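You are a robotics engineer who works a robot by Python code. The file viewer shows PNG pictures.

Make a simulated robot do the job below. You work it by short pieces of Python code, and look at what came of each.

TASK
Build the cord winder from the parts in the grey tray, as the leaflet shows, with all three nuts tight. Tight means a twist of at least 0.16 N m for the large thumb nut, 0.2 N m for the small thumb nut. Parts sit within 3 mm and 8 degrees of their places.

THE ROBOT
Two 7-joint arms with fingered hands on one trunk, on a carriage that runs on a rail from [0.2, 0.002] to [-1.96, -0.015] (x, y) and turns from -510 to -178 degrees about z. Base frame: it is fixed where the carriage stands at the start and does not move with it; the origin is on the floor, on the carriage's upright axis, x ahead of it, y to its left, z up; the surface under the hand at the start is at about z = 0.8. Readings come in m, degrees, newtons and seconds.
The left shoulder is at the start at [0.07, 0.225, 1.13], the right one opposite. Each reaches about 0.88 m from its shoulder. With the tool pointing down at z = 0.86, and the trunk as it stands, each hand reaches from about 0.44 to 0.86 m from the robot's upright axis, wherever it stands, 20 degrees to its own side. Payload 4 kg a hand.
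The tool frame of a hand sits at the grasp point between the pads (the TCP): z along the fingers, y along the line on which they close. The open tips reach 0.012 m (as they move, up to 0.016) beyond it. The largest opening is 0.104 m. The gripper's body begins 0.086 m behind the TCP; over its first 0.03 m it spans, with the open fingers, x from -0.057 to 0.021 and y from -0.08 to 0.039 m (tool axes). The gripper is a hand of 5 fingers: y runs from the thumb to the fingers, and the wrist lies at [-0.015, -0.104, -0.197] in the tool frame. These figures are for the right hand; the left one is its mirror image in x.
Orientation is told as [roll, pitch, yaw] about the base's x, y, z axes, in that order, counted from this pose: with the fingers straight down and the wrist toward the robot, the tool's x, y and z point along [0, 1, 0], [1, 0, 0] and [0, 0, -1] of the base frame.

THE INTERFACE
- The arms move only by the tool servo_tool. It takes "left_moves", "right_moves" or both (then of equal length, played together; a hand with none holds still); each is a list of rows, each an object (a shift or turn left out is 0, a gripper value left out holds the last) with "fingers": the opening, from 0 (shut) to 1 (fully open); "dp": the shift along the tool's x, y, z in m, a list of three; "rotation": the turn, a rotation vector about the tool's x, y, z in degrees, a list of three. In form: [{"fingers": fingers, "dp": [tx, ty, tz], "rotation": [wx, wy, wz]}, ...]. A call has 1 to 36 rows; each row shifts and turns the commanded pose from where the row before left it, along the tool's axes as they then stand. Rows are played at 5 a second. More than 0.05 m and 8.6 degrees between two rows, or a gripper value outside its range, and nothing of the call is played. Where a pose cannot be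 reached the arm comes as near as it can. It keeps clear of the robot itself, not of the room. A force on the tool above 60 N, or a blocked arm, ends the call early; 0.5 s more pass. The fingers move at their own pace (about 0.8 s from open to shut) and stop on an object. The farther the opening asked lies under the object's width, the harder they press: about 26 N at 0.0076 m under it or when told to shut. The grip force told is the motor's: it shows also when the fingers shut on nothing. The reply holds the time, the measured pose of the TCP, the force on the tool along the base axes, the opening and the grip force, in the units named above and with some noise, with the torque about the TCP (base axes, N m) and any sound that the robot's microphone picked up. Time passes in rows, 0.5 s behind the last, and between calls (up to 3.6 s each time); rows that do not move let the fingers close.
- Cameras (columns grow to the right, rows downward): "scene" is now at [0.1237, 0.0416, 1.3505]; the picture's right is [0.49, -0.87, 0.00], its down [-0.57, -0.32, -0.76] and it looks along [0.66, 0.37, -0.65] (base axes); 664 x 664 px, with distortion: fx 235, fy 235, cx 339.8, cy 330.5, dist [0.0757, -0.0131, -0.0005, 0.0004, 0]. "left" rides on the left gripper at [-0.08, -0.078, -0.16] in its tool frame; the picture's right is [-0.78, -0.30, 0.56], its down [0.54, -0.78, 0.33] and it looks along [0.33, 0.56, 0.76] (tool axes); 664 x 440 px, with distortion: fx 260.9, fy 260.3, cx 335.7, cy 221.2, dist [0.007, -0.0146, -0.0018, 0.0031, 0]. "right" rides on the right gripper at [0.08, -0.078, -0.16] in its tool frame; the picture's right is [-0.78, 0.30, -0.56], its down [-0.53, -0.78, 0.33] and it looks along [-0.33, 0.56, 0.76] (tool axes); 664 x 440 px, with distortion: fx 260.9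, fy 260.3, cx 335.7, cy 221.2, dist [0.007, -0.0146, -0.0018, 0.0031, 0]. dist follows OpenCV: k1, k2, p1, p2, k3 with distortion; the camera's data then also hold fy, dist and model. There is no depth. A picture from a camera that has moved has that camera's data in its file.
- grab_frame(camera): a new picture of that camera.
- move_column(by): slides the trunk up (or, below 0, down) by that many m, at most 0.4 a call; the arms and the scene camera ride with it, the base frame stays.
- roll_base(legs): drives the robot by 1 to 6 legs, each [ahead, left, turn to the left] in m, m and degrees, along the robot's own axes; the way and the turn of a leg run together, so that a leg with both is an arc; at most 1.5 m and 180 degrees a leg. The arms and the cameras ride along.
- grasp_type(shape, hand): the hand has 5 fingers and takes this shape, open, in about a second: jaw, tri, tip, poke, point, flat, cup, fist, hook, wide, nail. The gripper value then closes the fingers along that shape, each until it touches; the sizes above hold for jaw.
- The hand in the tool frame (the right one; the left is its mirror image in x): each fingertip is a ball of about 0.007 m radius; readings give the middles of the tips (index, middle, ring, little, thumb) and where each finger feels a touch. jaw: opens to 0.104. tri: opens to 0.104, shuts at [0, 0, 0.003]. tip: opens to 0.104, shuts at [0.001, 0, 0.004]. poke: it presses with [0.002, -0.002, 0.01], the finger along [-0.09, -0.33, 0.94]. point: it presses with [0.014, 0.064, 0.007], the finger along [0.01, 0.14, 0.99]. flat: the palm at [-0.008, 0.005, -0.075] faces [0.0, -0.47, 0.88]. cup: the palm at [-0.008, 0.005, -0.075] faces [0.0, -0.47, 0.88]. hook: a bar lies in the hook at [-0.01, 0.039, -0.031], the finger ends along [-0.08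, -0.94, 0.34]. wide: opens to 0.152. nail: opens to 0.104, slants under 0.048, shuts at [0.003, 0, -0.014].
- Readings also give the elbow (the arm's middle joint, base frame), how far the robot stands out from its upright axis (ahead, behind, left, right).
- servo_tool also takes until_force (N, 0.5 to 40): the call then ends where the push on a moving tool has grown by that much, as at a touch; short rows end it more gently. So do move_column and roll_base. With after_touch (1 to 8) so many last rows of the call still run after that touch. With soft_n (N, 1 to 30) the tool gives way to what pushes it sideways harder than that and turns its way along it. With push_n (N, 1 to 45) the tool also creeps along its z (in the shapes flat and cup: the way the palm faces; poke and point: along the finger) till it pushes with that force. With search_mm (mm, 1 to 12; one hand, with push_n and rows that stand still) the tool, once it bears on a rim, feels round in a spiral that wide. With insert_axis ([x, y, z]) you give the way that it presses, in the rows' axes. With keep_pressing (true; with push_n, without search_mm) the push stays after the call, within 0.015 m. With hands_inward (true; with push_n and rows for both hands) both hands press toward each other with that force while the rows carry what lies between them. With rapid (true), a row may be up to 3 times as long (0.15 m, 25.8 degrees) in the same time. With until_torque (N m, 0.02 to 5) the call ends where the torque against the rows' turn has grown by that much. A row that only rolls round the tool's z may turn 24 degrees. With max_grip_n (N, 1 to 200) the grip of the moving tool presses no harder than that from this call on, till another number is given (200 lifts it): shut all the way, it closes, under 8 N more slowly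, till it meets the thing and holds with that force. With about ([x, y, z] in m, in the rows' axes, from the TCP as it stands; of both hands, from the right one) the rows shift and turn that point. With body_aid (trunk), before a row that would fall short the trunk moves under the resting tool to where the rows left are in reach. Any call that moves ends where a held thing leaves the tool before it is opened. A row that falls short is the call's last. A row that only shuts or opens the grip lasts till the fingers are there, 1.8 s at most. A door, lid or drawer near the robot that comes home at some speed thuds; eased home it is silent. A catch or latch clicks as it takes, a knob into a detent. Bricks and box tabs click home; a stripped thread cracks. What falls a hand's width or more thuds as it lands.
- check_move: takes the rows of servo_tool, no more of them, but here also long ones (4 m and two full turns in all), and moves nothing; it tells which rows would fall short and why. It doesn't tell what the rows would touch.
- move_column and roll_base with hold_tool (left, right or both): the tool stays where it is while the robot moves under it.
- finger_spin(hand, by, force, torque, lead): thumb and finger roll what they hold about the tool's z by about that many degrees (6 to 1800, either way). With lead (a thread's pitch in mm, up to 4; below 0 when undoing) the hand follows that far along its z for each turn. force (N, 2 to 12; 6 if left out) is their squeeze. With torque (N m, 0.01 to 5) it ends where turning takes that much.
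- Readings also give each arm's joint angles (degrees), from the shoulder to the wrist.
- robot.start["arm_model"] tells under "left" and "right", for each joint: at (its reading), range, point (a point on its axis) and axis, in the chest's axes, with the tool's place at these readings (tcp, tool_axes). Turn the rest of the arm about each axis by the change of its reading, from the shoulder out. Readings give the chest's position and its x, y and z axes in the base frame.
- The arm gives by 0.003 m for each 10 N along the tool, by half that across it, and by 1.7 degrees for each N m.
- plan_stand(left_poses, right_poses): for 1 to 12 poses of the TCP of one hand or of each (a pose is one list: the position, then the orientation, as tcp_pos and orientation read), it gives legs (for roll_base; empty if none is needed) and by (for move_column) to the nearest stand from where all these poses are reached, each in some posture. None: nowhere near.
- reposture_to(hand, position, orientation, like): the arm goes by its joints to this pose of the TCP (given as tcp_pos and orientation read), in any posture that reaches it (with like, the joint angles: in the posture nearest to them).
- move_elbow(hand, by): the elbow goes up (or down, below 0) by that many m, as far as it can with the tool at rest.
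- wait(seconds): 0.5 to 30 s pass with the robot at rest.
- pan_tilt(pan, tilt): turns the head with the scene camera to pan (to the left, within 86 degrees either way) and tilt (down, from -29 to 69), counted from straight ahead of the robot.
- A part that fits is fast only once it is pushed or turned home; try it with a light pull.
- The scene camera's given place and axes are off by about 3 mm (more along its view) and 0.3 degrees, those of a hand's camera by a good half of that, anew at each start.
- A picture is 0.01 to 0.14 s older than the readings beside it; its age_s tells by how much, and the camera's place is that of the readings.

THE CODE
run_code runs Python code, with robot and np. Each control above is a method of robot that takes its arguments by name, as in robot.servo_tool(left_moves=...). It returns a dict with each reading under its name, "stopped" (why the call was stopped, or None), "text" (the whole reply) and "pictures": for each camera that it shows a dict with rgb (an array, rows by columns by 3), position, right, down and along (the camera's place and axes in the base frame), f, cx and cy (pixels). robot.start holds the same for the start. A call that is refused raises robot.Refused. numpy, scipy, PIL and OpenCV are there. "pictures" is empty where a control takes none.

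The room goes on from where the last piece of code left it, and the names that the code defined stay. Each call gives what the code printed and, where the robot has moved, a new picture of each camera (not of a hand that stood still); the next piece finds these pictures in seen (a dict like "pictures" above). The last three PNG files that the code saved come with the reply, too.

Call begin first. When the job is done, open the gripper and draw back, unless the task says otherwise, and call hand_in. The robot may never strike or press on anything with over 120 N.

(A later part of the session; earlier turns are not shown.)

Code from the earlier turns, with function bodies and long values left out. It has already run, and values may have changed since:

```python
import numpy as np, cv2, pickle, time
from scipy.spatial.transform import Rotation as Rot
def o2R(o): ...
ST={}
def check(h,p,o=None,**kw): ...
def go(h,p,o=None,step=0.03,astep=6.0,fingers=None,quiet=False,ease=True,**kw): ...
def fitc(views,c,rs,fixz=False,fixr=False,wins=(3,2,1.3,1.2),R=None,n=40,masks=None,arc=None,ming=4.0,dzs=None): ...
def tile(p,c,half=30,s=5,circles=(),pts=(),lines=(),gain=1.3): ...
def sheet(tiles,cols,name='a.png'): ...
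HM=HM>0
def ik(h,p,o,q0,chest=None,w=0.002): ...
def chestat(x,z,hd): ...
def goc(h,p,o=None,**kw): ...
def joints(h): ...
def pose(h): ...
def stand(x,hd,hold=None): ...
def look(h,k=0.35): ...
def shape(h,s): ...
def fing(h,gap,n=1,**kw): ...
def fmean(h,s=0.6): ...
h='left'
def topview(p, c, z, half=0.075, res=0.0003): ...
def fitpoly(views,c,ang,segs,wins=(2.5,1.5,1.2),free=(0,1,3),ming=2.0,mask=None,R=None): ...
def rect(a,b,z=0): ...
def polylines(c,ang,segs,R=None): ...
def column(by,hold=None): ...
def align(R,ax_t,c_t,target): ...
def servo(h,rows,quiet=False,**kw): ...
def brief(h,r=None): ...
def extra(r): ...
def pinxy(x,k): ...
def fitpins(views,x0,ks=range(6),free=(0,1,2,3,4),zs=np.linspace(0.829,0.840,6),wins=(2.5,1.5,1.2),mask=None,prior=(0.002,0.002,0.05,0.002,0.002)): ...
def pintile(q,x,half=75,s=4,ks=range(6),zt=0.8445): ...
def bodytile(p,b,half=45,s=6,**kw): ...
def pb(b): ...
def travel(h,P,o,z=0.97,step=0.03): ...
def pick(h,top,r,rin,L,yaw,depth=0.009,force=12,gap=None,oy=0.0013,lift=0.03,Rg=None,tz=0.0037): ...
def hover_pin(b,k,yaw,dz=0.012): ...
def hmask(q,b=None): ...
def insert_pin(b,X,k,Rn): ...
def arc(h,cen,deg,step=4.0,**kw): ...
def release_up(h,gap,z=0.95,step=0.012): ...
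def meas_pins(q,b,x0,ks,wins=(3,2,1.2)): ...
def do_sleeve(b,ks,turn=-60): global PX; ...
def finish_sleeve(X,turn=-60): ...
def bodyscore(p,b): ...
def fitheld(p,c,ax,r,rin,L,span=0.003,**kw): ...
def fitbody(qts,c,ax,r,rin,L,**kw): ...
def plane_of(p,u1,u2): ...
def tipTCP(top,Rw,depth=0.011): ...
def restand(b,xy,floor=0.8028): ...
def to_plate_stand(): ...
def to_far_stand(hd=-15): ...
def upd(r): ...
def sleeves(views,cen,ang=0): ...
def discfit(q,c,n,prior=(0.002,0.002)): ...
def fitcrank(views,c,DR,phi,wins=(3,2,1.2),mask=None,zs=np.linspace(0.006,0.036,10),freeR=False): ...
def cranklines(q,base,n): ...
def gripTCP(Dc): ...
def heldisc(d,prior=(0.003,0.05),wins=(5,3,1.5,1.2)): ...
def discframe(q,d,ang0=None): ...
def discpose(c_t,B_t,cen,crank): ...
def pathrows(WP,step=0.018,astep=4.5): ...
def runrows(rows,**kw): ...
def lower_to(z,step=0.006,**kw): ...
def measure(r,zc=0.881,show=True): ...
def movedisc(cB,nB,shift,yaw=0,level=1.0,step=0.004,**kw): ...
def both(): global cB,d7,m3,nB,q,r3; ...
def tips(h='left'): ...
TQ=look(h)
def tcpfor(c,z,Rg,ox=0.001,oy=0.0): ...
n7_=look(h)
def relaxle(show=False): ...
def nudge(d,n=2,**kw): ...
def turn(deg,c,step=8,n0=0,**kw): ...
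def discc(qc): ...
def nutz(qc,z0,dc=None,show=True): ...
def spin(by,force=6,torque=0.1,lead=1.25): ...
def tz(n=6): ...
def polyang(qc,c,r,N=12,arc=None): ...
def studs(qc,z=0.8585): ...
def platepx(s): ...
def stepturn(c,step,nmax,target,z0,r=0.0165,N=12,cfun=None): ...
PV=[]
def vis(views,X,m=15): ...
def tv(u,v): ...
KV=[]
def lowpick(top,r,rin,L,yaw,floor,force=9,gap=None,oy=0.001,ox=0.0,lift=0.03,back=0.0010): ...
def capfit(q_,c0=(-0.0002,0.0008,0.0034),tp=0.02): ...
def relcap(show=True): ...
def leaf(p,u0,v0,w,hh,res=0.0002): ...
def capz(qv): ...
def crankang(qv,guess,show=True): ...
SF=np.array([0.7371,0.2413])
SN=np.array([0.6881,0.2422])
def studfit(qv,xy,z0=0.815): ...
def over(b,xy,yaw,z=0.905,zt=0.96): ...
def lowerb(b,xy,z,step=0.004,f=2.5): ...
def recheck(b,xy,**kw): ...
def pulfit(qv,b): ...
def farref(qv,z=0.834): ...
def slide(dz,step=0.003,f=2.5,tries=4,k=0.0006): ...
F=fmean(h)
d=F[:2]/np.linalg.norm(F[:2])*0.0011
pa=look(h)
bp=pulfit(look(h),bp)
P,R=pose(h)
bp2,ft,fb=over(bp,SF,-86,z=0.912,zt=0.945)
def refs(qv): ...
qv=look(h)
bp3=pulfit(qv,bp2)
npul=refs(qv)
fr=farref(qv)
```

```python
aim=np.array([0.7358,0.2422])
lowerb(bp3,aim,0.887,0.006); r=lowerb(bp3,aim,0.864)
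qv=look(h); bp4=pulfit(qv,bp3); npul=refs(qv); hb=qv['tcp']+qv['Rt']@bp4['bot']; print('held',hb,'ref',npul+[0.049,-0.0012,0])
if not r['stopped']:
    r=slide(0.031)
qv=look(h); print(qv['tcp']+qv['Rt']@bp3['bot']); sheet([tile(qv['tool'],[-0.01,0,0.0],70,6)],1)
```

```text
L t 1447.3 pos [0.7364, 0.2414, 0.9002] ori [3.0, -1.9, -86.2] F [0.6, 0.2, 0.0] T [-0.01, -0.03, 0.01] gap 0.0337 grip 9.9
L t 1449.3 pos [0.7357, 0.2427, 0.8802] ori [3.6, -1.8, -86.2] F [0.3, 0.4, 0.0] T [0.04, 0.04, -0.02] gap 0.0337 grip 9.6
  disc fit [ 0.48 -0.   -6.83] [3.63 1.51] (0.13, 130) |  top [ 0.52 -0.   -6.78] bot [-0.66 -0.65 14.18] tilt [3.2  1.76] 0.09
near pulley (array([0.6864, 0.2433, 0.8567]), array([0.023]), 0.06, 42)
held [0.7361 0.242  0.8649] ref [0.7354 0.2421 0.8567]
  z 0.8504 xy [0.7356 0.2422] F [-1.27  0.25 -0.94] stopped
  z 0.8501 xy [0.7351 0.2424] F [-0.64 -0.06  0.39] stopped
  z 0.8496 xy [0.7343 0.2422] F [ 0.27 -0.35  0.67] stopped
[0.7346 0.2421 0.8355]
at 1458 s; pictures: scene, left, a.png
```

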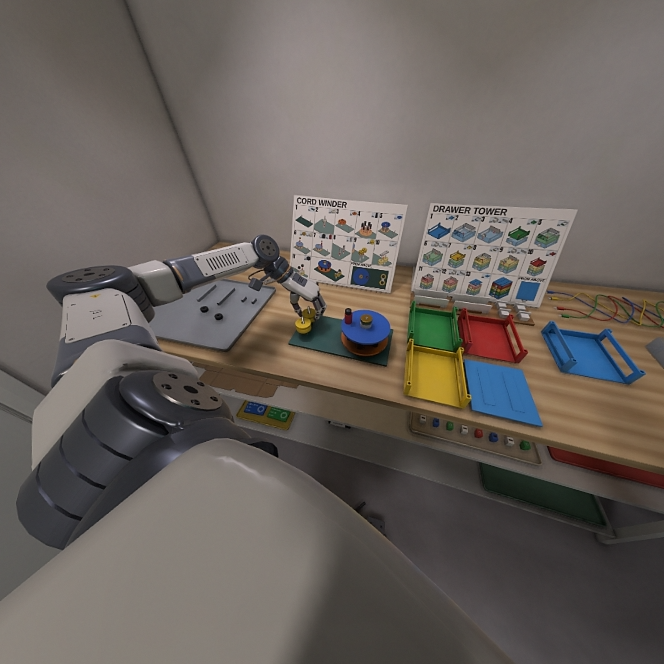

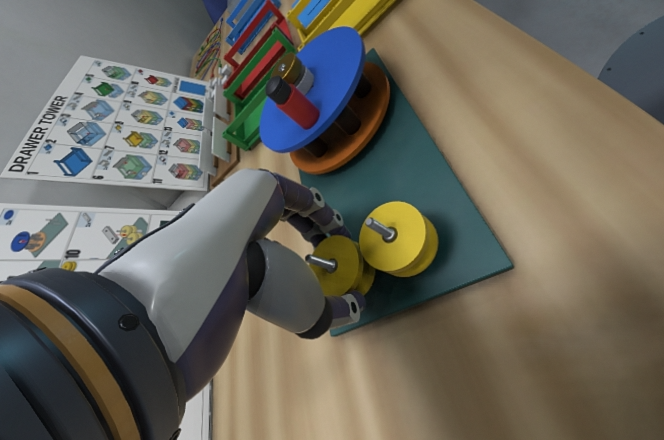

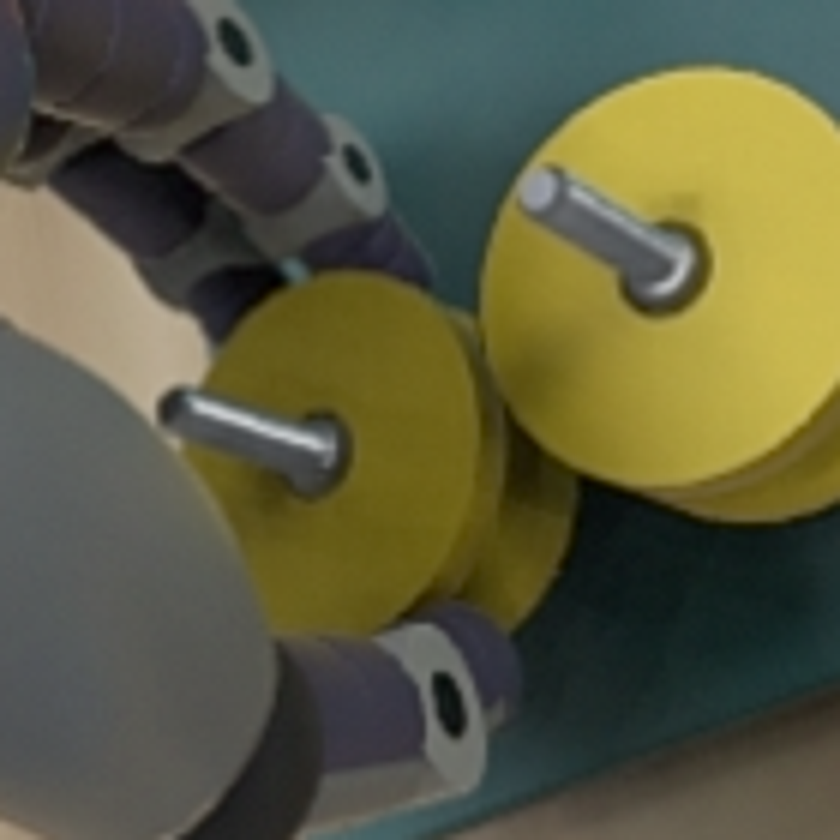

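```python
fing(h,0.057,2,quiet=True); P,R=pose(h); go(h,P+[0,0,0.025],R,step=0.005,until_force=3); go(h,P+[0,0,0.08],R,step=0.012,quiet=True)
UV=[look(h)]
for P_,yaw in (([0.712,0.242,0.935],-88),([0.72,0.26,0.935],-30),([0.72,0.26,0.935],20)):
    goc(h,P_,[0,0,yaw],quiet=True); UV.append(look(h))
PU={}
for nm,xy in (('far',SF),('near',SN)):
    V=vis(UV,np.r_[xy,0.856]); PU[nm]=fitc(V,np.r_[xy,0.856],[0.023],n=60,masks=[HM]*len(V)); tp=fitc(V,np.r_[PU[nm][0][:2],0.881],[0.0025],masks=[HM]*len(V),wins=(2,1.3)); print(nm,len(V),PU[nm],tp)
for p in UV:
    a_=[fitc([p],PU[k][0],[0.023],fixz=True,fixr=True,masks=[HM])[0] for k in('far','near')]; d=a_[0]-a_[1]; print(d, np.degrees(np.arctan2(d[1],d[0])))
fing(h,0.04,1,quiet=True)
goc(h,[0.88,0.43,0.93],[0,0,25],quiet=True); TV=[look(h)]
for P_,yaw in (([0.93,0.47,0.88],40),([0.93,0.48,0.88],70),([0.92,0.47,0.88],10)):
    try: goc(h,P_,[0,0,yaw],quiet=True); TV.append(look(h)); joints(h)
    except RuntimeError as e: print(P_,yaw,e)
sheet([topview(p,[0.95,0.48],0.807,0.07,0.00025) for p in TV],2)
```

```text
L t 1461.3 pos [0.7368, 0.2423, 0.8752] ori [3.5, -1.8, -86.2] F [-0.1, 0.3, 0.0] T [-0.01, -0.02, 0.0] gap 0.0565 grip 0.0
far 3 (array([0.7368, 0.2419, 0.856 ]), array([0.0231]), 0.27, 165) (array([0.7368, 0.2415, 0.8803]), array([0.0027]), 0.28, 116)
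near 4 (array([0.6876, 0.2432, 0.856 ]), array([0.0231]), 0.22, 235) (array([0.6876, 0.2426, 0.8812]), array([0.0018]), 0.32, 154)
[ 0.0489 -0.0014 -0.0001] -1.6435318302502018
[ 0.0489 -0.0014 -0.0001] -1.6603826319195802
[ 0.049  -0.0015 -0.0001] -1.7363986901198751
[ 0.0489 -0.0015 -0.0001] -1.7062347272011067
   j [59.4, 56.8, -24.1, 36.5, 28.2, -66.6, 34.6] elbow [0.5239, 0.3551, 1.0438] out [0.603, 2.105, 0.844, 1.088]
[0.93, 0.48, 0.88] 70 left hand would fall short: row 4 (row 4: the arm is stretched; short by 0.002 m and 5.0 degrees; no clear posture reaches the last pose from here; it does with the tool turned by [13.0, -27.0, 0.0] degrees about the base axes; with body_aid the robot looks for a place from which the rows are in reach)
   j [53.6, 61.0, -16.7, 37.4, 49.6, -61.4, -3.3] elbow [0.5078, 0.3803, 1.0437] out [0.607, 2.105, 0.84, 1.088]
at 1478 s; pictures: scene, left, a.png
```

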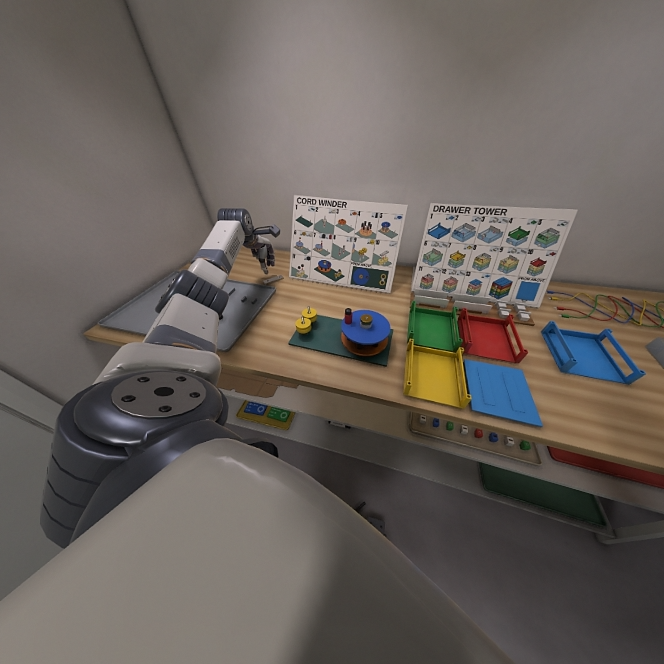

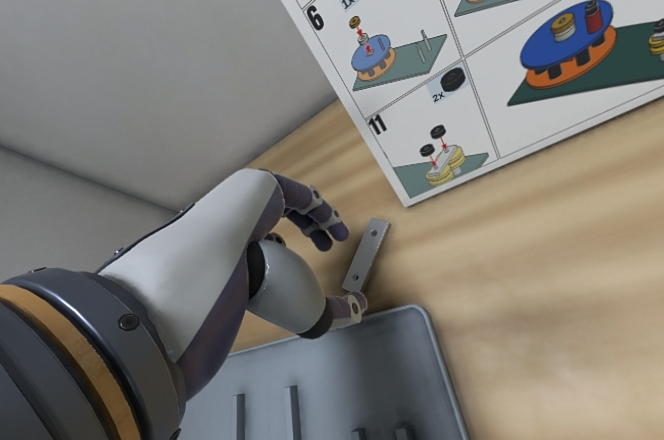

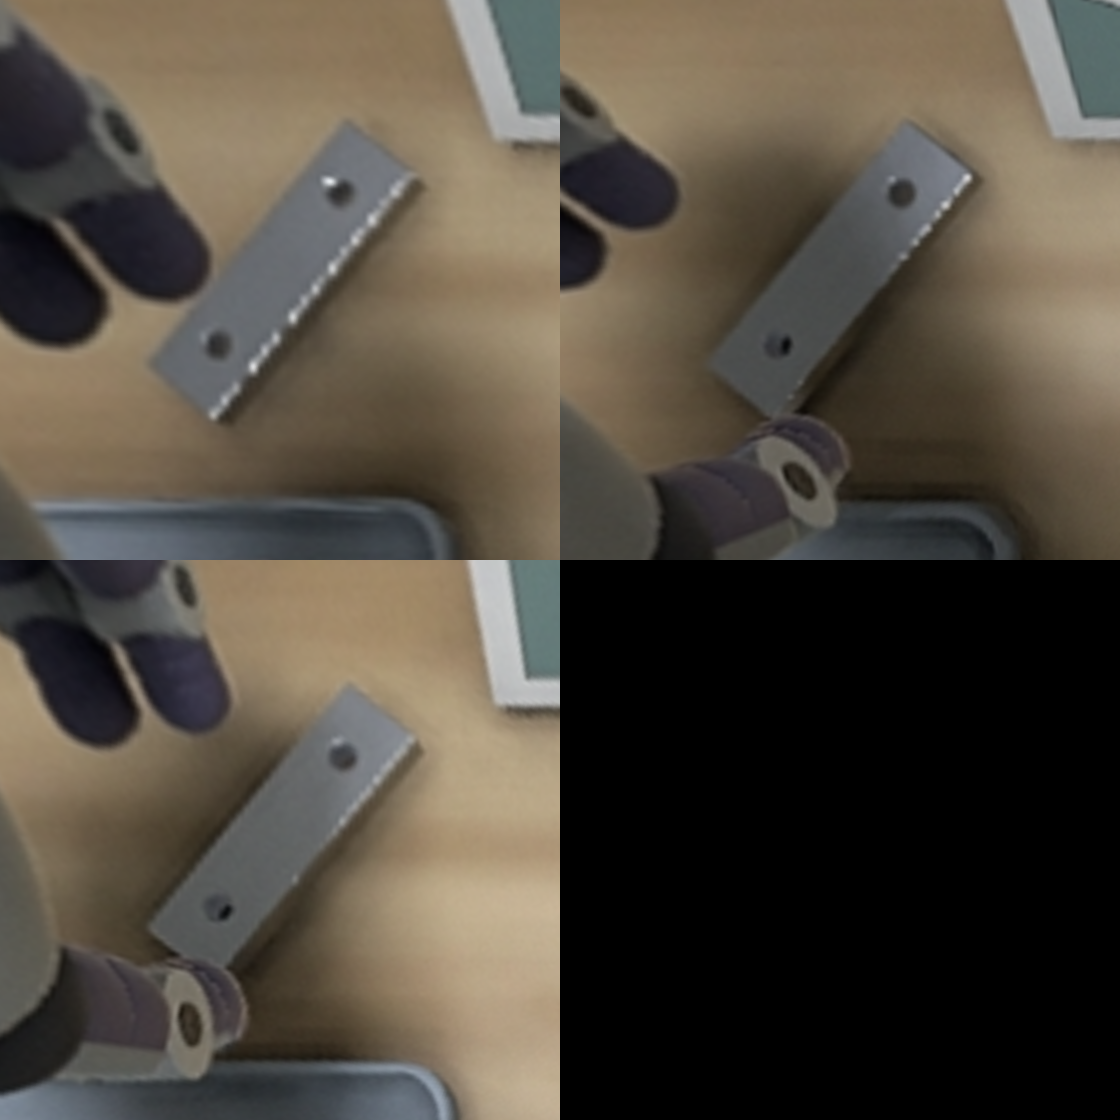

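```python
V=TV+[KV[4],n7_]
V=vis(V+[PV[2],PV[5],TQ],[0.953,0.48,0.807])
h1=fitc(V,[0.9722,0.4647,0.807],[0.0033],wins=(2,1.3)); h2=fitc(V,[0.934,0.4957,0.807],[0.0033],wins=(2,1.3)); print(len(V),h1,h2,np.linalg.norm(h1[0]-h2[0]))
cS=(h1[0]+h2[0])/2; aS=np.degrees(np.arctan2(*(h1[0]-h2[0])[[1,0]]))
print(fitpoly(V,cS,aS,rect(0.0395,0.011),free=(0,1,2,3),mask=HM))
sheet([tile(p,cS,45,5,lines=polylines(cS,aS,rect(0.0395,0.011))+polylines(np.r_[cS[:2],0.7988],aS,rect(0.0395,0.011))) for p in V[:4]]+[tile(p,cS,45,5) for p in V[:4]],4)
qq=np.array(ST['left_joint angles'])
for x_,z_,hd in ((0.09,1.06,-25),(0.14,1.10,-25),(0.16,1.10,-25),(0.19,1.10,-25)):
    o_=[]
    for X,yaw in (([0.953,0.48,0.812],51),([0.712,0.2425,0.87],-92),([0.712,0.2425,0.93],-92)):
        r_=ik(h,np.array(X),[0,0,yaw],qq,chestat(x_,z_,hd)); o_.append((r_[0].round(0),round(r_[1],3),round(r_[2],0)))
    print(x_,z_,o_)
```

```text
7 (array([0.9719, 0.4651, 0.8052]), array([0.0032]), 0.23, 264) (array([0.9336, 0.496 , 0.8056]), array([0.003]), 0.24, 271) 0.0492203492583534
(array([0.9524, 0.4804, 0.8056]), -39.41115886415051, 0.25, 200)
0.09 1.06 [(array([ 79.,  46., -21.,   7.,   6., -57.,  39.]), np.float64(0.064), np.float64(5.0)), (array([ 30.,  79., -18.,  86., 113., -86., -66.]), np.float64(0.0), np.float64(29.0)), (array([ 47.,  80., -28.,  85., 115., -92., -61.]), np.float64(0.0), np.float64(23.0))]
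0.14 1.1 [(array([ 50.,  59., -24.,  43.,  27., -70.,  51.]), np.float64(0.0), np.float64(41.0)), (array([-10.,  75.,  19.,  98., 109., -84., -63.]), np.float64(0.0), np.float64(31.0)), (array([ -6.,  79.,  22.,  98., 113., -88., -59.]), np.float64(0.0), np.float64(27.0))]
0.16 1.1 [(array([ 43.,  64., -26.,  52.,  33., -72.,  57.]), np.float64(0.0), np.float64(43.0)), (array([-16.,  71.,  27., 102., 107., -86., -61.]), np.float64(0.0), np.float64(29.0)), (array([-12.,  75.,  31., 102., 111., -91., -56.]), np.float64(0.0), np.float64(24.0))]
0.19 1.1 [(array([ 36.,  72., -31.,  63.,  41., -71.,  65.]), np.float64(0.0), np.float64(44.0)), (array([-22.,  66.,  36., 108., 104., -89., -58.]), np.float64(0.0), np.float64(26.0)), (array([-18.,  70.,  40., 108., 109., -94., -53.]), np.float64(0.0), np.float64(21.0))]
at 1478 s; pictures: a.png
```

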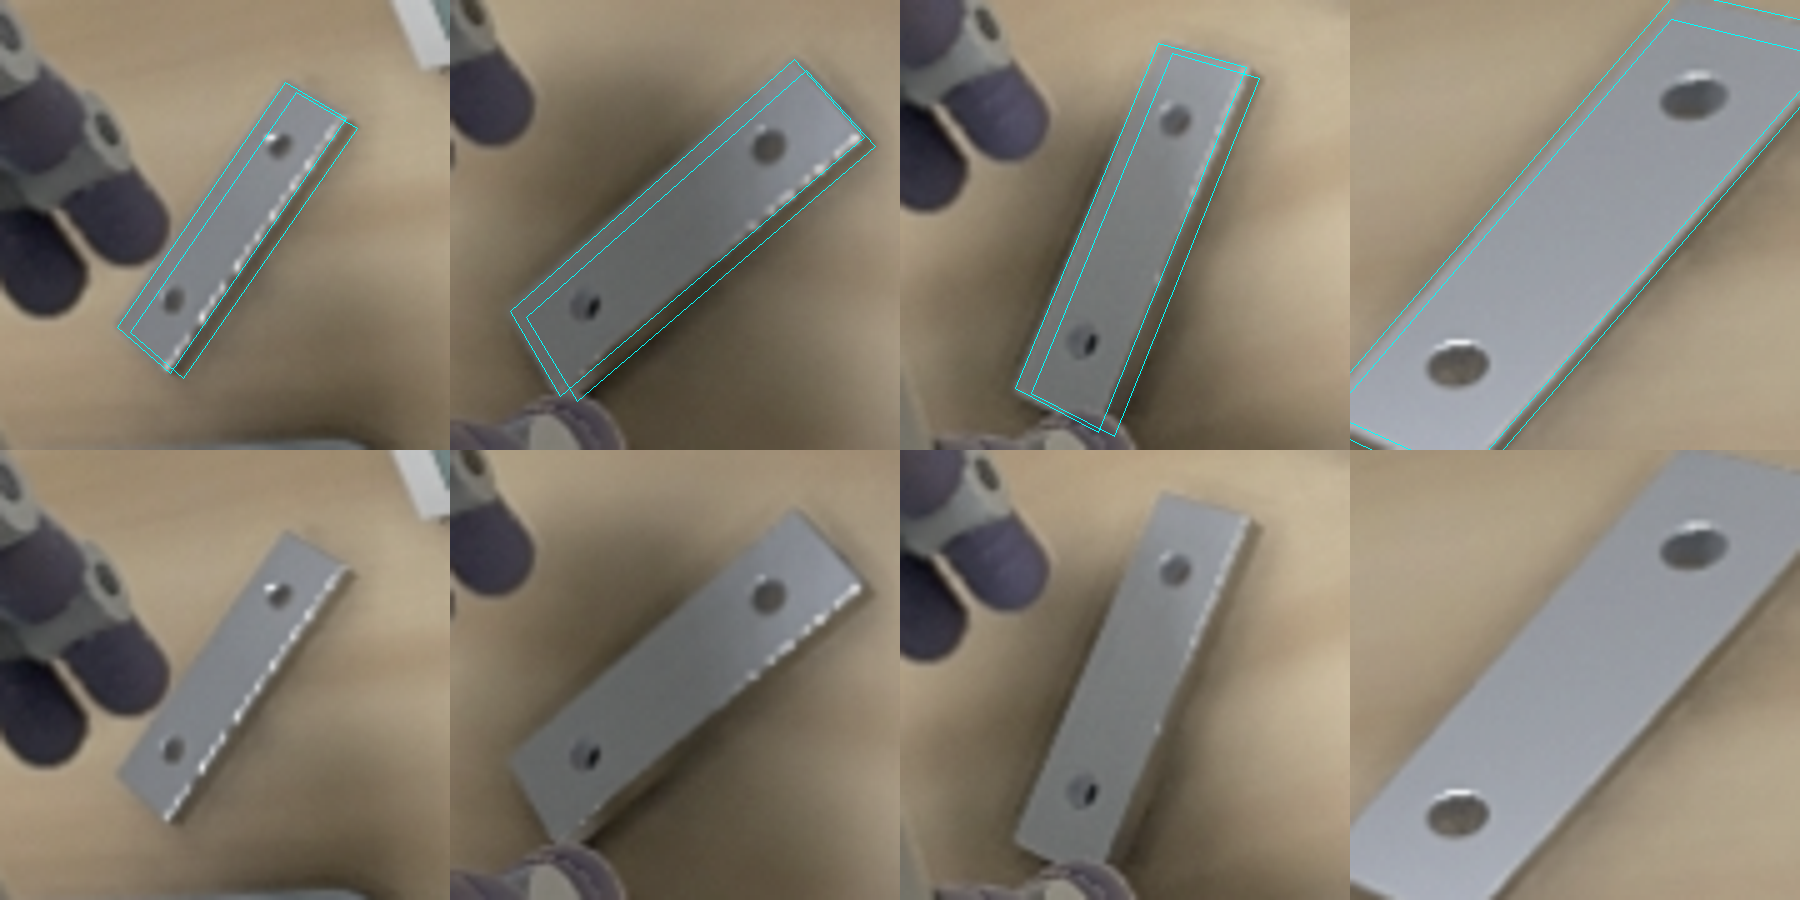

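```python
goc(h,[0.84,0.46,0.95],[0,0,30],quiet=True)
stand(0.15,-25); column(-0.025); brief(h); brief('right'); joints(h)
Rg=o2R([0,0,50.8])
fing(h,0.036,1,quiet=True)
goc(h,tcpfor(cS,0.87,Rg,0,0),Rg,step=0.02); joints(h)
def strapfit(views,c,ang,R=None,free=(0,1,3),mask=None,wins=(2.5,1.5,1.2)):
    f=fitpoly(views,c,ang,rect(0.0395,0.011),free=free,R=R,mask=mask,wins=wins); return f
def holes(qv,c,ang,z=None):
    u=np.array([np.cos(np.radians(ang)),np.sin(np.radians(ang)),0])*0.0245
    H=[fitc([qv],np.array(c)+s*u,[0.0032],fixz=True,wins=(2.5,1.5,1.2),ming=2.5) for s in(1,-1)]
    d=H[0][0]-H[1][0]; return (H[0][0]+H[1][0])/2,np.degrees(np.arctan2(d[1],d[0])),np.linalg.norm(d),[x[2] for x in H]
qa=look(h); ha=holes(qa,cS,-39.2); print(ha,strapfit([qa],cS,-39.2,mask=HM))
goc(h,tcpfor(ha[0],0.835,Rg,0,0),Rg,step=0.01); qb=look(h); hb_=holes(qb,ha[0],ha[1]); print(hb_,strapfit([qb],cS,-39.2,mask=HM))
sheet([tile(p,cS,75,5,lines=polylines(x[0],x[1],rect(0.0395,0.011))) for p,x in ((qa,ha),(qb,hb_))],2)
```

```text
stand [  0.152 -24.956] chest z 1.132 None
chest [0.1503, 0.001, 1.1038] None
L t 1481.7 pos [0.9016, 0.4607, 0.925] ori [0.2, -0.2, 30.0] F [0.4, 0.3, -0.1] T [-0.01, 0.02, -0.01] gap 0.0404 grip 0.1
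R t 1481.7 pos [0.4228, -0.4403, 1.0282] ori [-0.1, -0.1, -14.8] F [0.3, -0.8, 0.8] T [0.03, 0.03, -0.02] gap 0.0163 grip 0.1
   j [26.6, 79.3, -10.1, 73.7, 51.6, -74.7, 40.8] elbow [0.492, 0.4568, 1.0532] out [0.533, 2.159, 0.795, 1.113]
L t 1484.6 pos [0.9522, 0.4801, 0.8704] ori [0.1, 0.3, 50.9] F [0.5, 0.1, -0.6] T [-0.04, 0.0, 0.01] gap 0.037 grip 0.0
   j [50.2, 61.8, -20.8, 50.4, 27.0, -77.7, 49.6] elbow [0.5596, 0.3854, 1.0147] out [0.558, 2.159, 0.837, 1.113]
(array([0.9522, 0.4824, 0.8054]), np.float64(-38.58486890217096), np.float64(0.04950817884394738), [0.06, 0.12]) (array([0.9528, 0.4826, 0.8054]), -39.745654745171485, 0.04, 22)
L t 1486.3 pos [0.9528, 0.4813, 0.8353] ori [-0.2, -0.2, 50.9] F [0.5, 0.4, -0.3] T [0.01, 0.01, -0.02] gap 0.037 grip 0.2
(array([0.9528, 0.4813, 0.8054]), np.float64(-39.188056620190444), np.float64(0.0493249678091588), [0.11, 0.22]) (array([0.9532, 0.4815, 0.8054]), -39.92575642580897, 0.03, 19)
at 1486 s; pictures: scene, right, left, a.png
```

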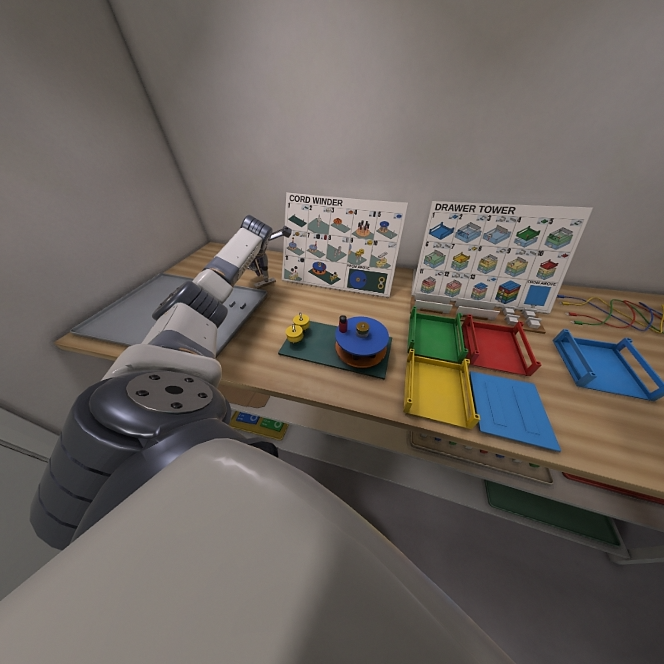

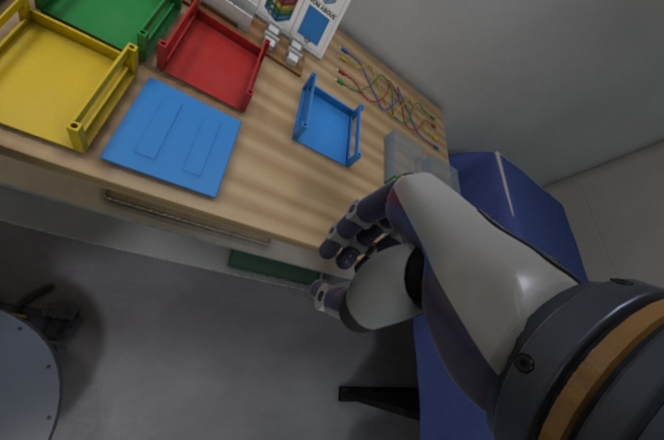

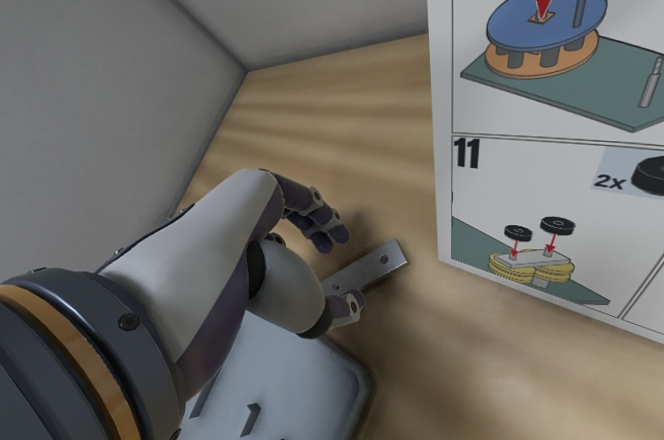

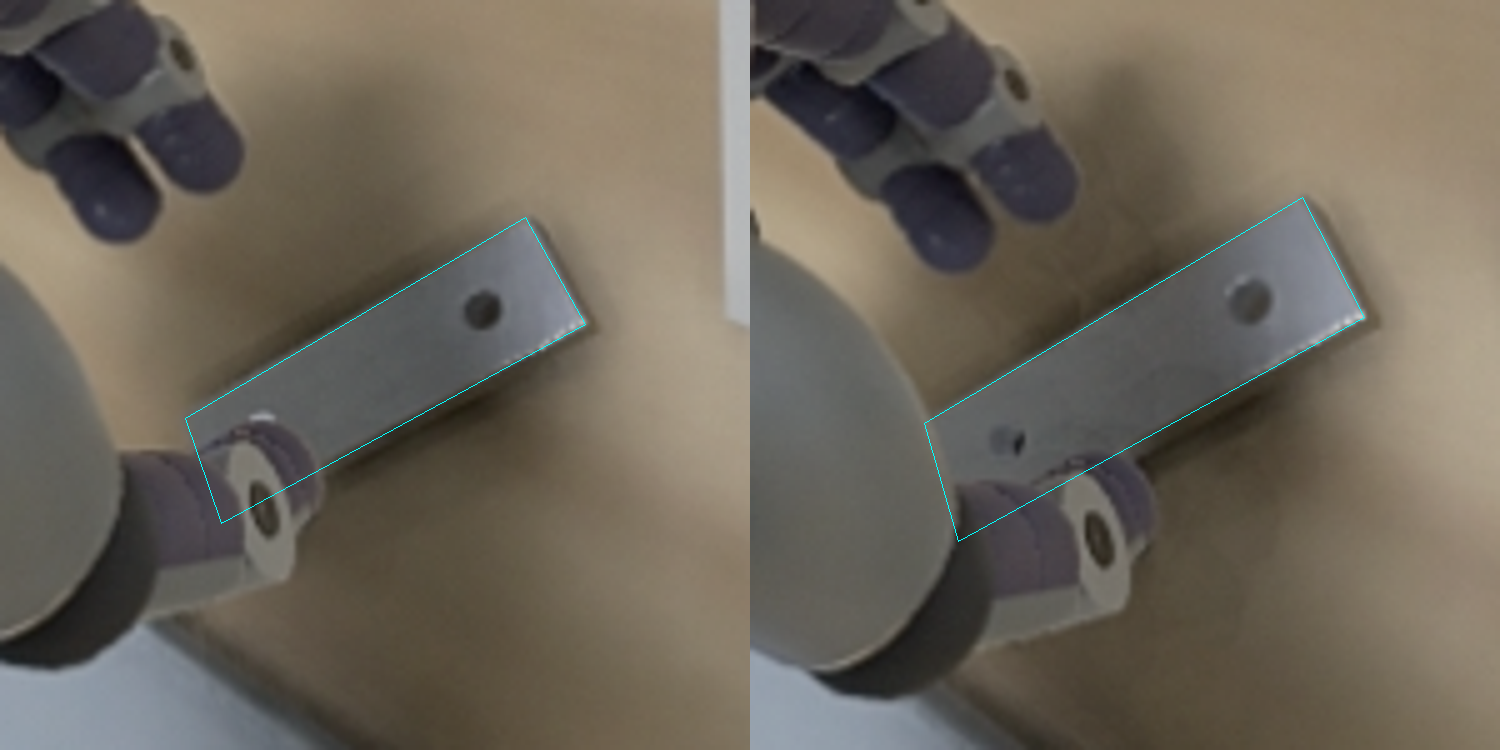

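```python
Rg2=o2R([0,0,50.5])@Rot.from_rotvec([np.radians(-1.8),0,0]).as_matrix()
c=np.array([0.9529,0.4815,0.8054])
go(h,tcpfor(c,0.816,Rg,0,-0.0003),Rg2,step=0.004,until_force=2.5,quiet=True)
P,R=pose(h); r=go(h,P-[0,0,0.007],R,step=0.0012,until_force=2,ease=False)
r=servo(h,[{}]*3+[{'fingers':0.0}]*8,push_n=3,max_grip_n=6); print(r.get('left_touch'),r['left_fingertips'])
q_0=look(h)
P,R=pose(h); r=go(h,P+[0,0,0.006],R,step=0.002); print(r.get('left_touch'),fmean(h))
q_1=look(h); fmean(h,3); print(ST.get('left_touch'),ST['left_finger_gap']); q_2=look(h)
sheet([tile(p['tool'],[-0.008,0,0.008],60,5,gain=1.6) for p in (q_0,q_1,q_2)],3)
```

```text
L t 1490.0 pos [0.952, 0.4817, 0.8128] ori [-0.2, -1.9, 50.4] F [1.1, 0.2, 0.7] T [-0.02, 0.02, 0.0] gap 0.037 grip 0.0
  > stopped in row 6 (left hand): FORCE
L t 1493.3 pos [0.9517, 0.482, 0.8121] ori [-0.3, -2.0, 50.4] F [0.4, -0.1, 3.4] T [-0.06, 0.02, 0.04] gap 0.0157 grip 6.2
[[-0.0085, 0.0086, 0.0052], [0.0088, 0.0085, 0.0052], None, None, [-0.0004, -0.0157, 0.0062]] [[-0.0095, 0.0112, 0.0039], [0.0097, 0.0126, 0.0047], [0.0255, -0.0054, -0.0649], [0.0364, -0.0058, -0.0704], [0.0002, -0.0194, 0.0036]]
L t 1495.0 pos [0.9516, 0.4814, 0.8188] ori [-0.2, -2.0, 50.4] F [-0.5, -0.1, 2.2] T [0.01, 0.02, -0.04] gap 0.0125 grip 6.1
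[[-0.0101, 0.0082, 0.0094], [0.0132, 0.0095, 0.01], None, None, [0.0041, -0.0131, 0.0105]] [-0.53  1.01  2.4 ]
[[-0.0101, 0.0075, 0.0107], [0.0131, 0.0086, 0.0105], None, None, [0.0044, -0.0136, 0.0098]] 0.0125
at 1499 s; pictures: scene, left, a.png
```

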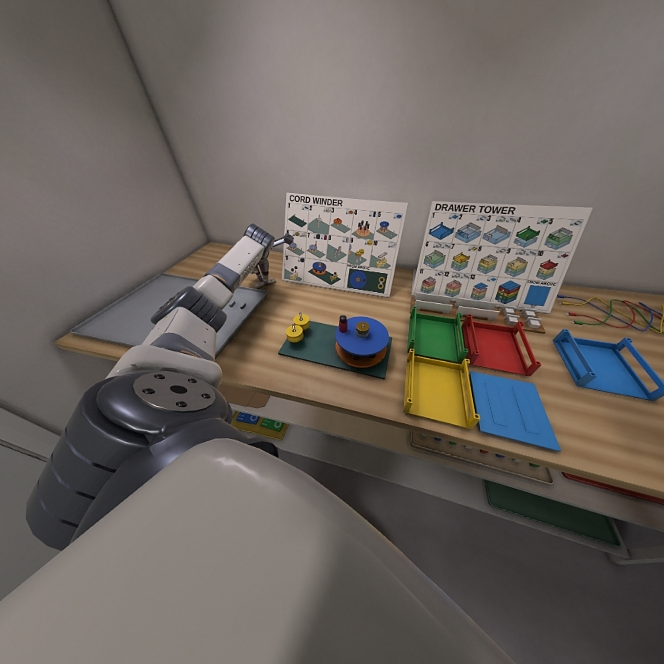

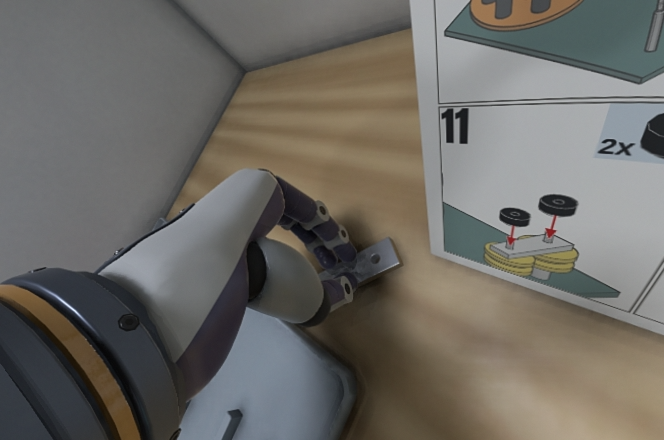

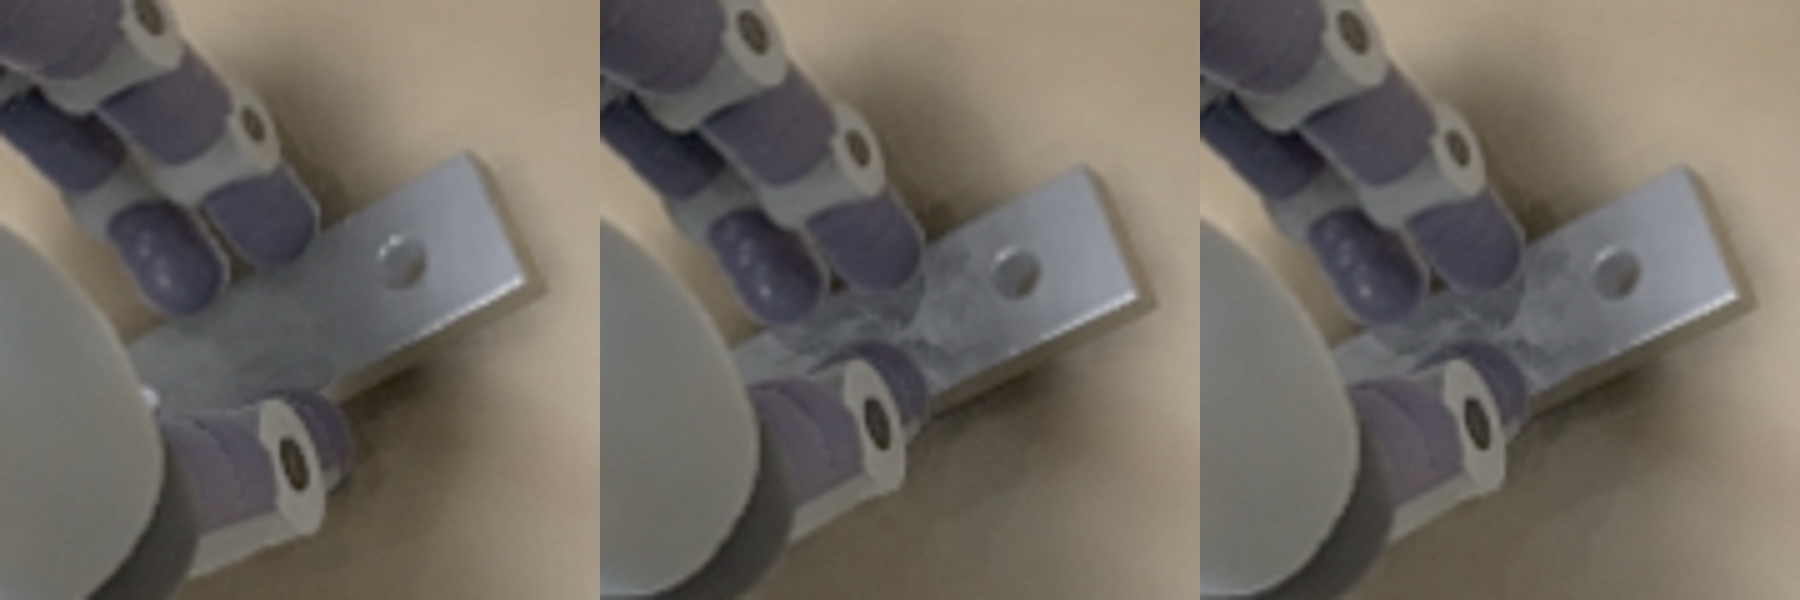

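```python
fing(h,0.036,2,quiet=True); P,R=pose(h); go(h,P+[0,0,0.02],R,step=0.005,quiet=True)
goc(h,[0.935,0.465,0.885],Rg,step=0.015,quiet=True)
r=shape(h,'nail'); print(r['left_fingertips'],r['left_finger_gap'])
for g in (0.048,0.034,0.02,0.032):
    r=fing(h,g,2,quiet=True); print(g,r['left_finger_gap'],r['left_fingertips'])
goc(h,tcpfor(c,0.85,Rg,0,0),Rg,step=0.012); qa=look(h); ha=holes(qa,c,-39.2); print(ha,strapfit([qa],c,-39.2,mask=HM))
sheet([tile(qa,c+[0,0,0.02],90,5,lines=polylines(ha[0],ha[1],rect(0.0395,0.011)))],1)
```

```text
[[-0.0011, 0.056, 0.0035], [0.0085, -0.0028, -0.0432], [0.0247, -0.0071, -0.0559], [0.0358, -0.0076, -0.0621], [0.0004, -0.0586, 0.0012]] 0.0944
0.048 0.0484 [[-0.0011, 0.0311, -0.0127], [0.0086, -0.0037, -0.0477], [0.0249, -0.0063, -0.055], [0.0358, -0.0076, -0.0621], [-0.0008, -0.0326, -0.0139]]
0.034 0.0345 [[-0.0019, 0.0246, -0.0136], [0.0086, -0.0037, -0.0477], [0.0249, -0.0069, -0.0565], [0.0358, -0.0076, -0.0621], [-0.0005, -0.0247, -0.0154]]
0.02 0.0196 [[-0.0027, 0.0143, -0.014], [0.0095, -0.0036, -0.048], [0.0249, -0.0069, -0.0565], [0.0358, -0.0085, -0.0626], [-0.0016, -0.0166, -0.0161]]
0.032 0.0318 [[-0.0022, 0.0226, -0.0142], [0.0095, -0.0036, -0.048], [0.0246, -0.0074, -0.0556], [0.0367, -0.0075, -0.0623], [-0.0018, -0.0235, -0.0148]]
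L t 1511.4 pos [0.9533, 0.482, 0.8482] ori [0.3, 0.0, 50.8] F [1.0, -0.6, 0.4] T [0.0, 0.0, -0.02] gap 0.0318 grip 0.0
(array([0.9547, 0.481 , 0.8054]), np.float64(-37.07244702358117), np.float64(0.047206940968105016), [0.06, 0.17]) (array([0.9514, 0.4797, 0.8054]), -40.40632118601635, 0.26, 18)
at 1511 s; pictures: scene, left, a.png
```

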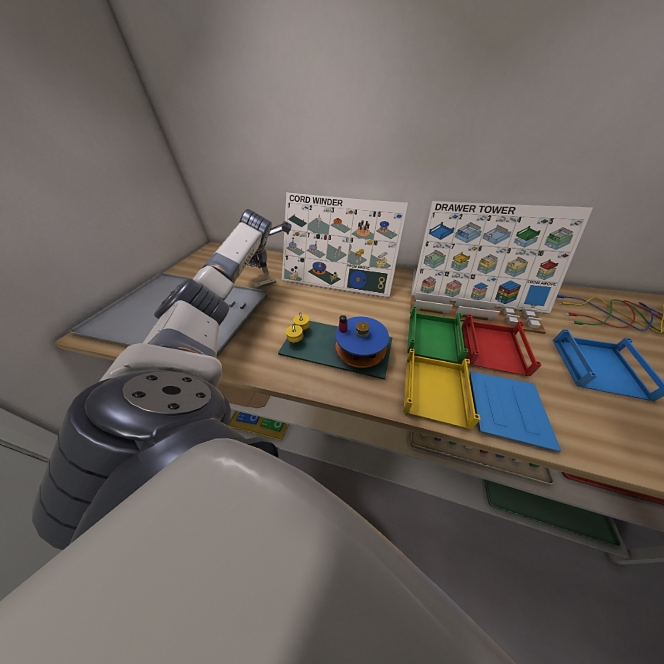

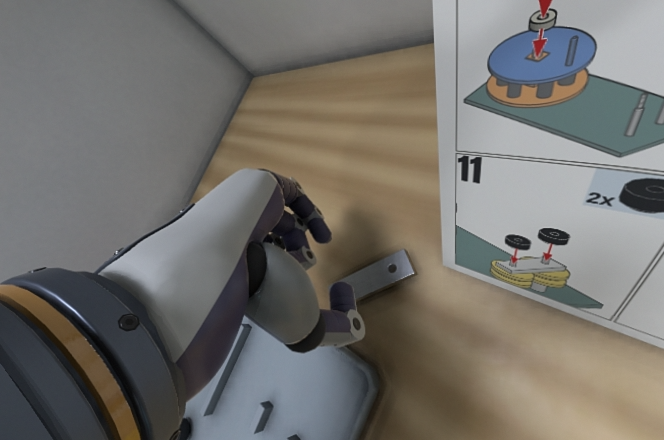

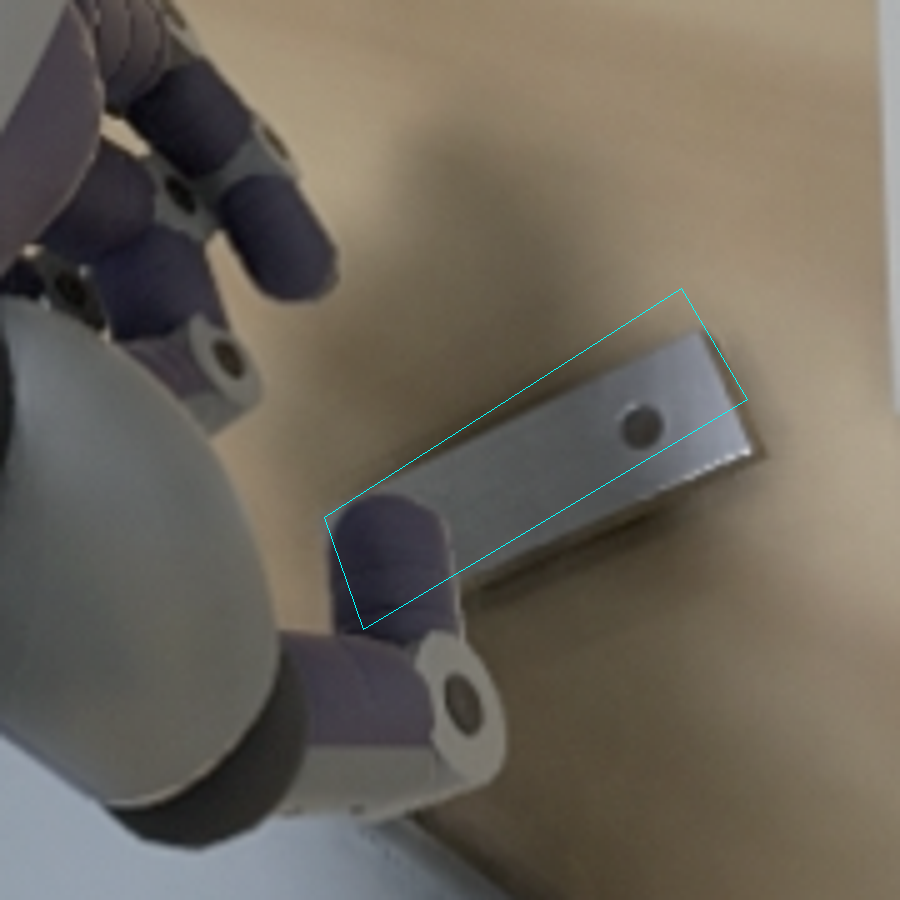

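```python
goc(h,[0.935,0.462,0.86],Rg,step=0.012,quiet=True); qa=look(h)
goc(h,[0.93,0.49,0.86],o2R([0,0,40]),step=0.012,quiet=True); qb=look(h)
sheet([topview(p,[0.95,0.48],0.8054,0.06,0.0002) for p in (qa,qb)],2)
def strapms(qv,c0,a0,span=0.004,aspan=8):
    best=None
    for da in (-aspan,-aspan/2,0,aspan/2,aspan):
        for dn in (-span,0,span):
            n=np.array([-np.sin(np.radians(a0)),np.cos(np.radians(a0)),0])
            try: f=fitpoly([qv],np.array(c0)+dn*n,a0+da,rect(0.0395,0.011),wins=(3,2,1.2),mask=HM,ming=4.0)
            except Exception: continue
            sc=f[3]/(0.3+f[2])
            if best is None or sc>best[0]: best=(sc,f)
    return best[1]
for p in (qa,qb):
    f=strapms(p,c,-43); print(f,holes(p,f[0],f[1]))
```

```text
(array([0.9517, 0.4794, 0.8054]), -43.5878812417833, 0.06, 22) (array([0.9515, 0.4793, 0.8054]), np.float64(-42.87988064958901), np.float64(0.048719866435715), [0.09, 0.18])
(array([0.9516, 0.4802, 0.8054]), -43.52489285327006, 0.08, 26) (array([0.9515, 0.4804, 0.8054]), np.float64(-43.50047648568609), np.float64(0.049578801095277084), [0.07, 0.1])
at 1515 s; pictures: scene, left, a.png
```

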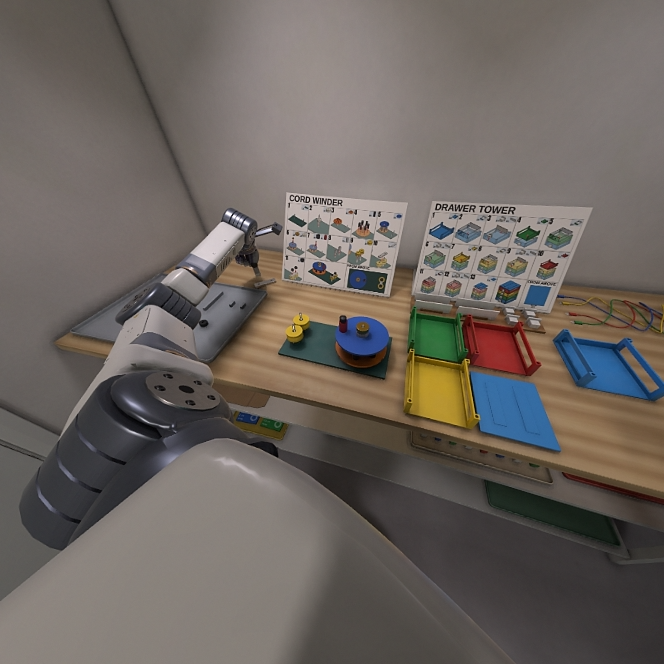

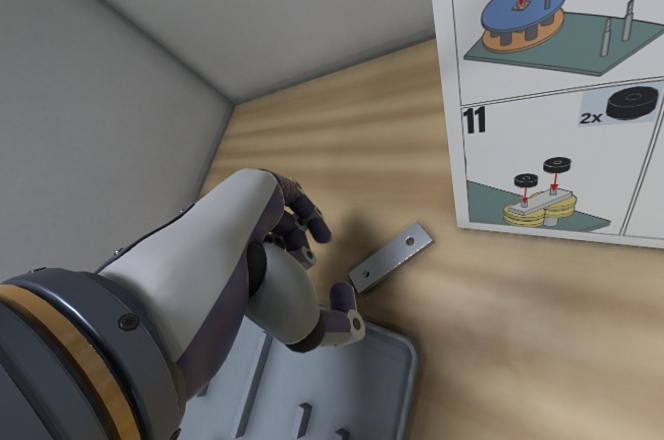

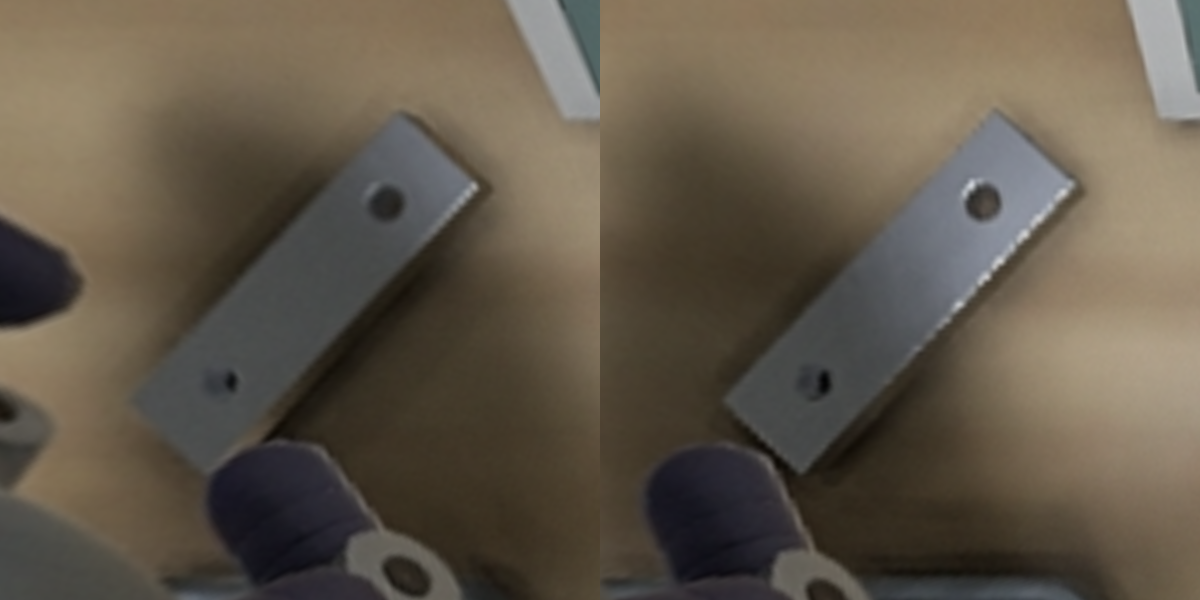

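```python
c=np.array([0.9516,0.4798,0.8054]); Rg=o2R([0,0,46.5])
goc(h,tcpfor(c,0.82,Rg,-0.002,-0.0005),Rg,step=0.01,quiet=True); qa=look(h); f=strapms(qa,c,-43.5,0.001,2); print(f)
c2=(c+f[0])/2
r=go(h,tcpfor(c2,0.785,Rg,-0.002,-0.0005),Rg,step=0.002,until_force=2.5); print(r.get('left_touch')); q_a=look(h)
sheet([tile(p['tool'],[-0.008,0,-0.01],80,5,gain=1.6) for p in (qa,q_a)],2)
```

```text
(array([0.9504, 0.4802, 0.8054]), -43.30636664998711, 0.03, 18)
L t 1520.7 pos [0.9505, 0.4821, 0.7943] ori [-0.3, 0.0, 46.7] F [-0.1, 0.8, 0.7] T [0.01, -0.03, -0.02] gap 0.0316 grip 0.0
  > stopped in row 18 (left hand): FORCE
[[-0.0067, 0.0188, -0.0065], None, None, None, None]
at 1521 s; pictures: scene, left, a.png
```

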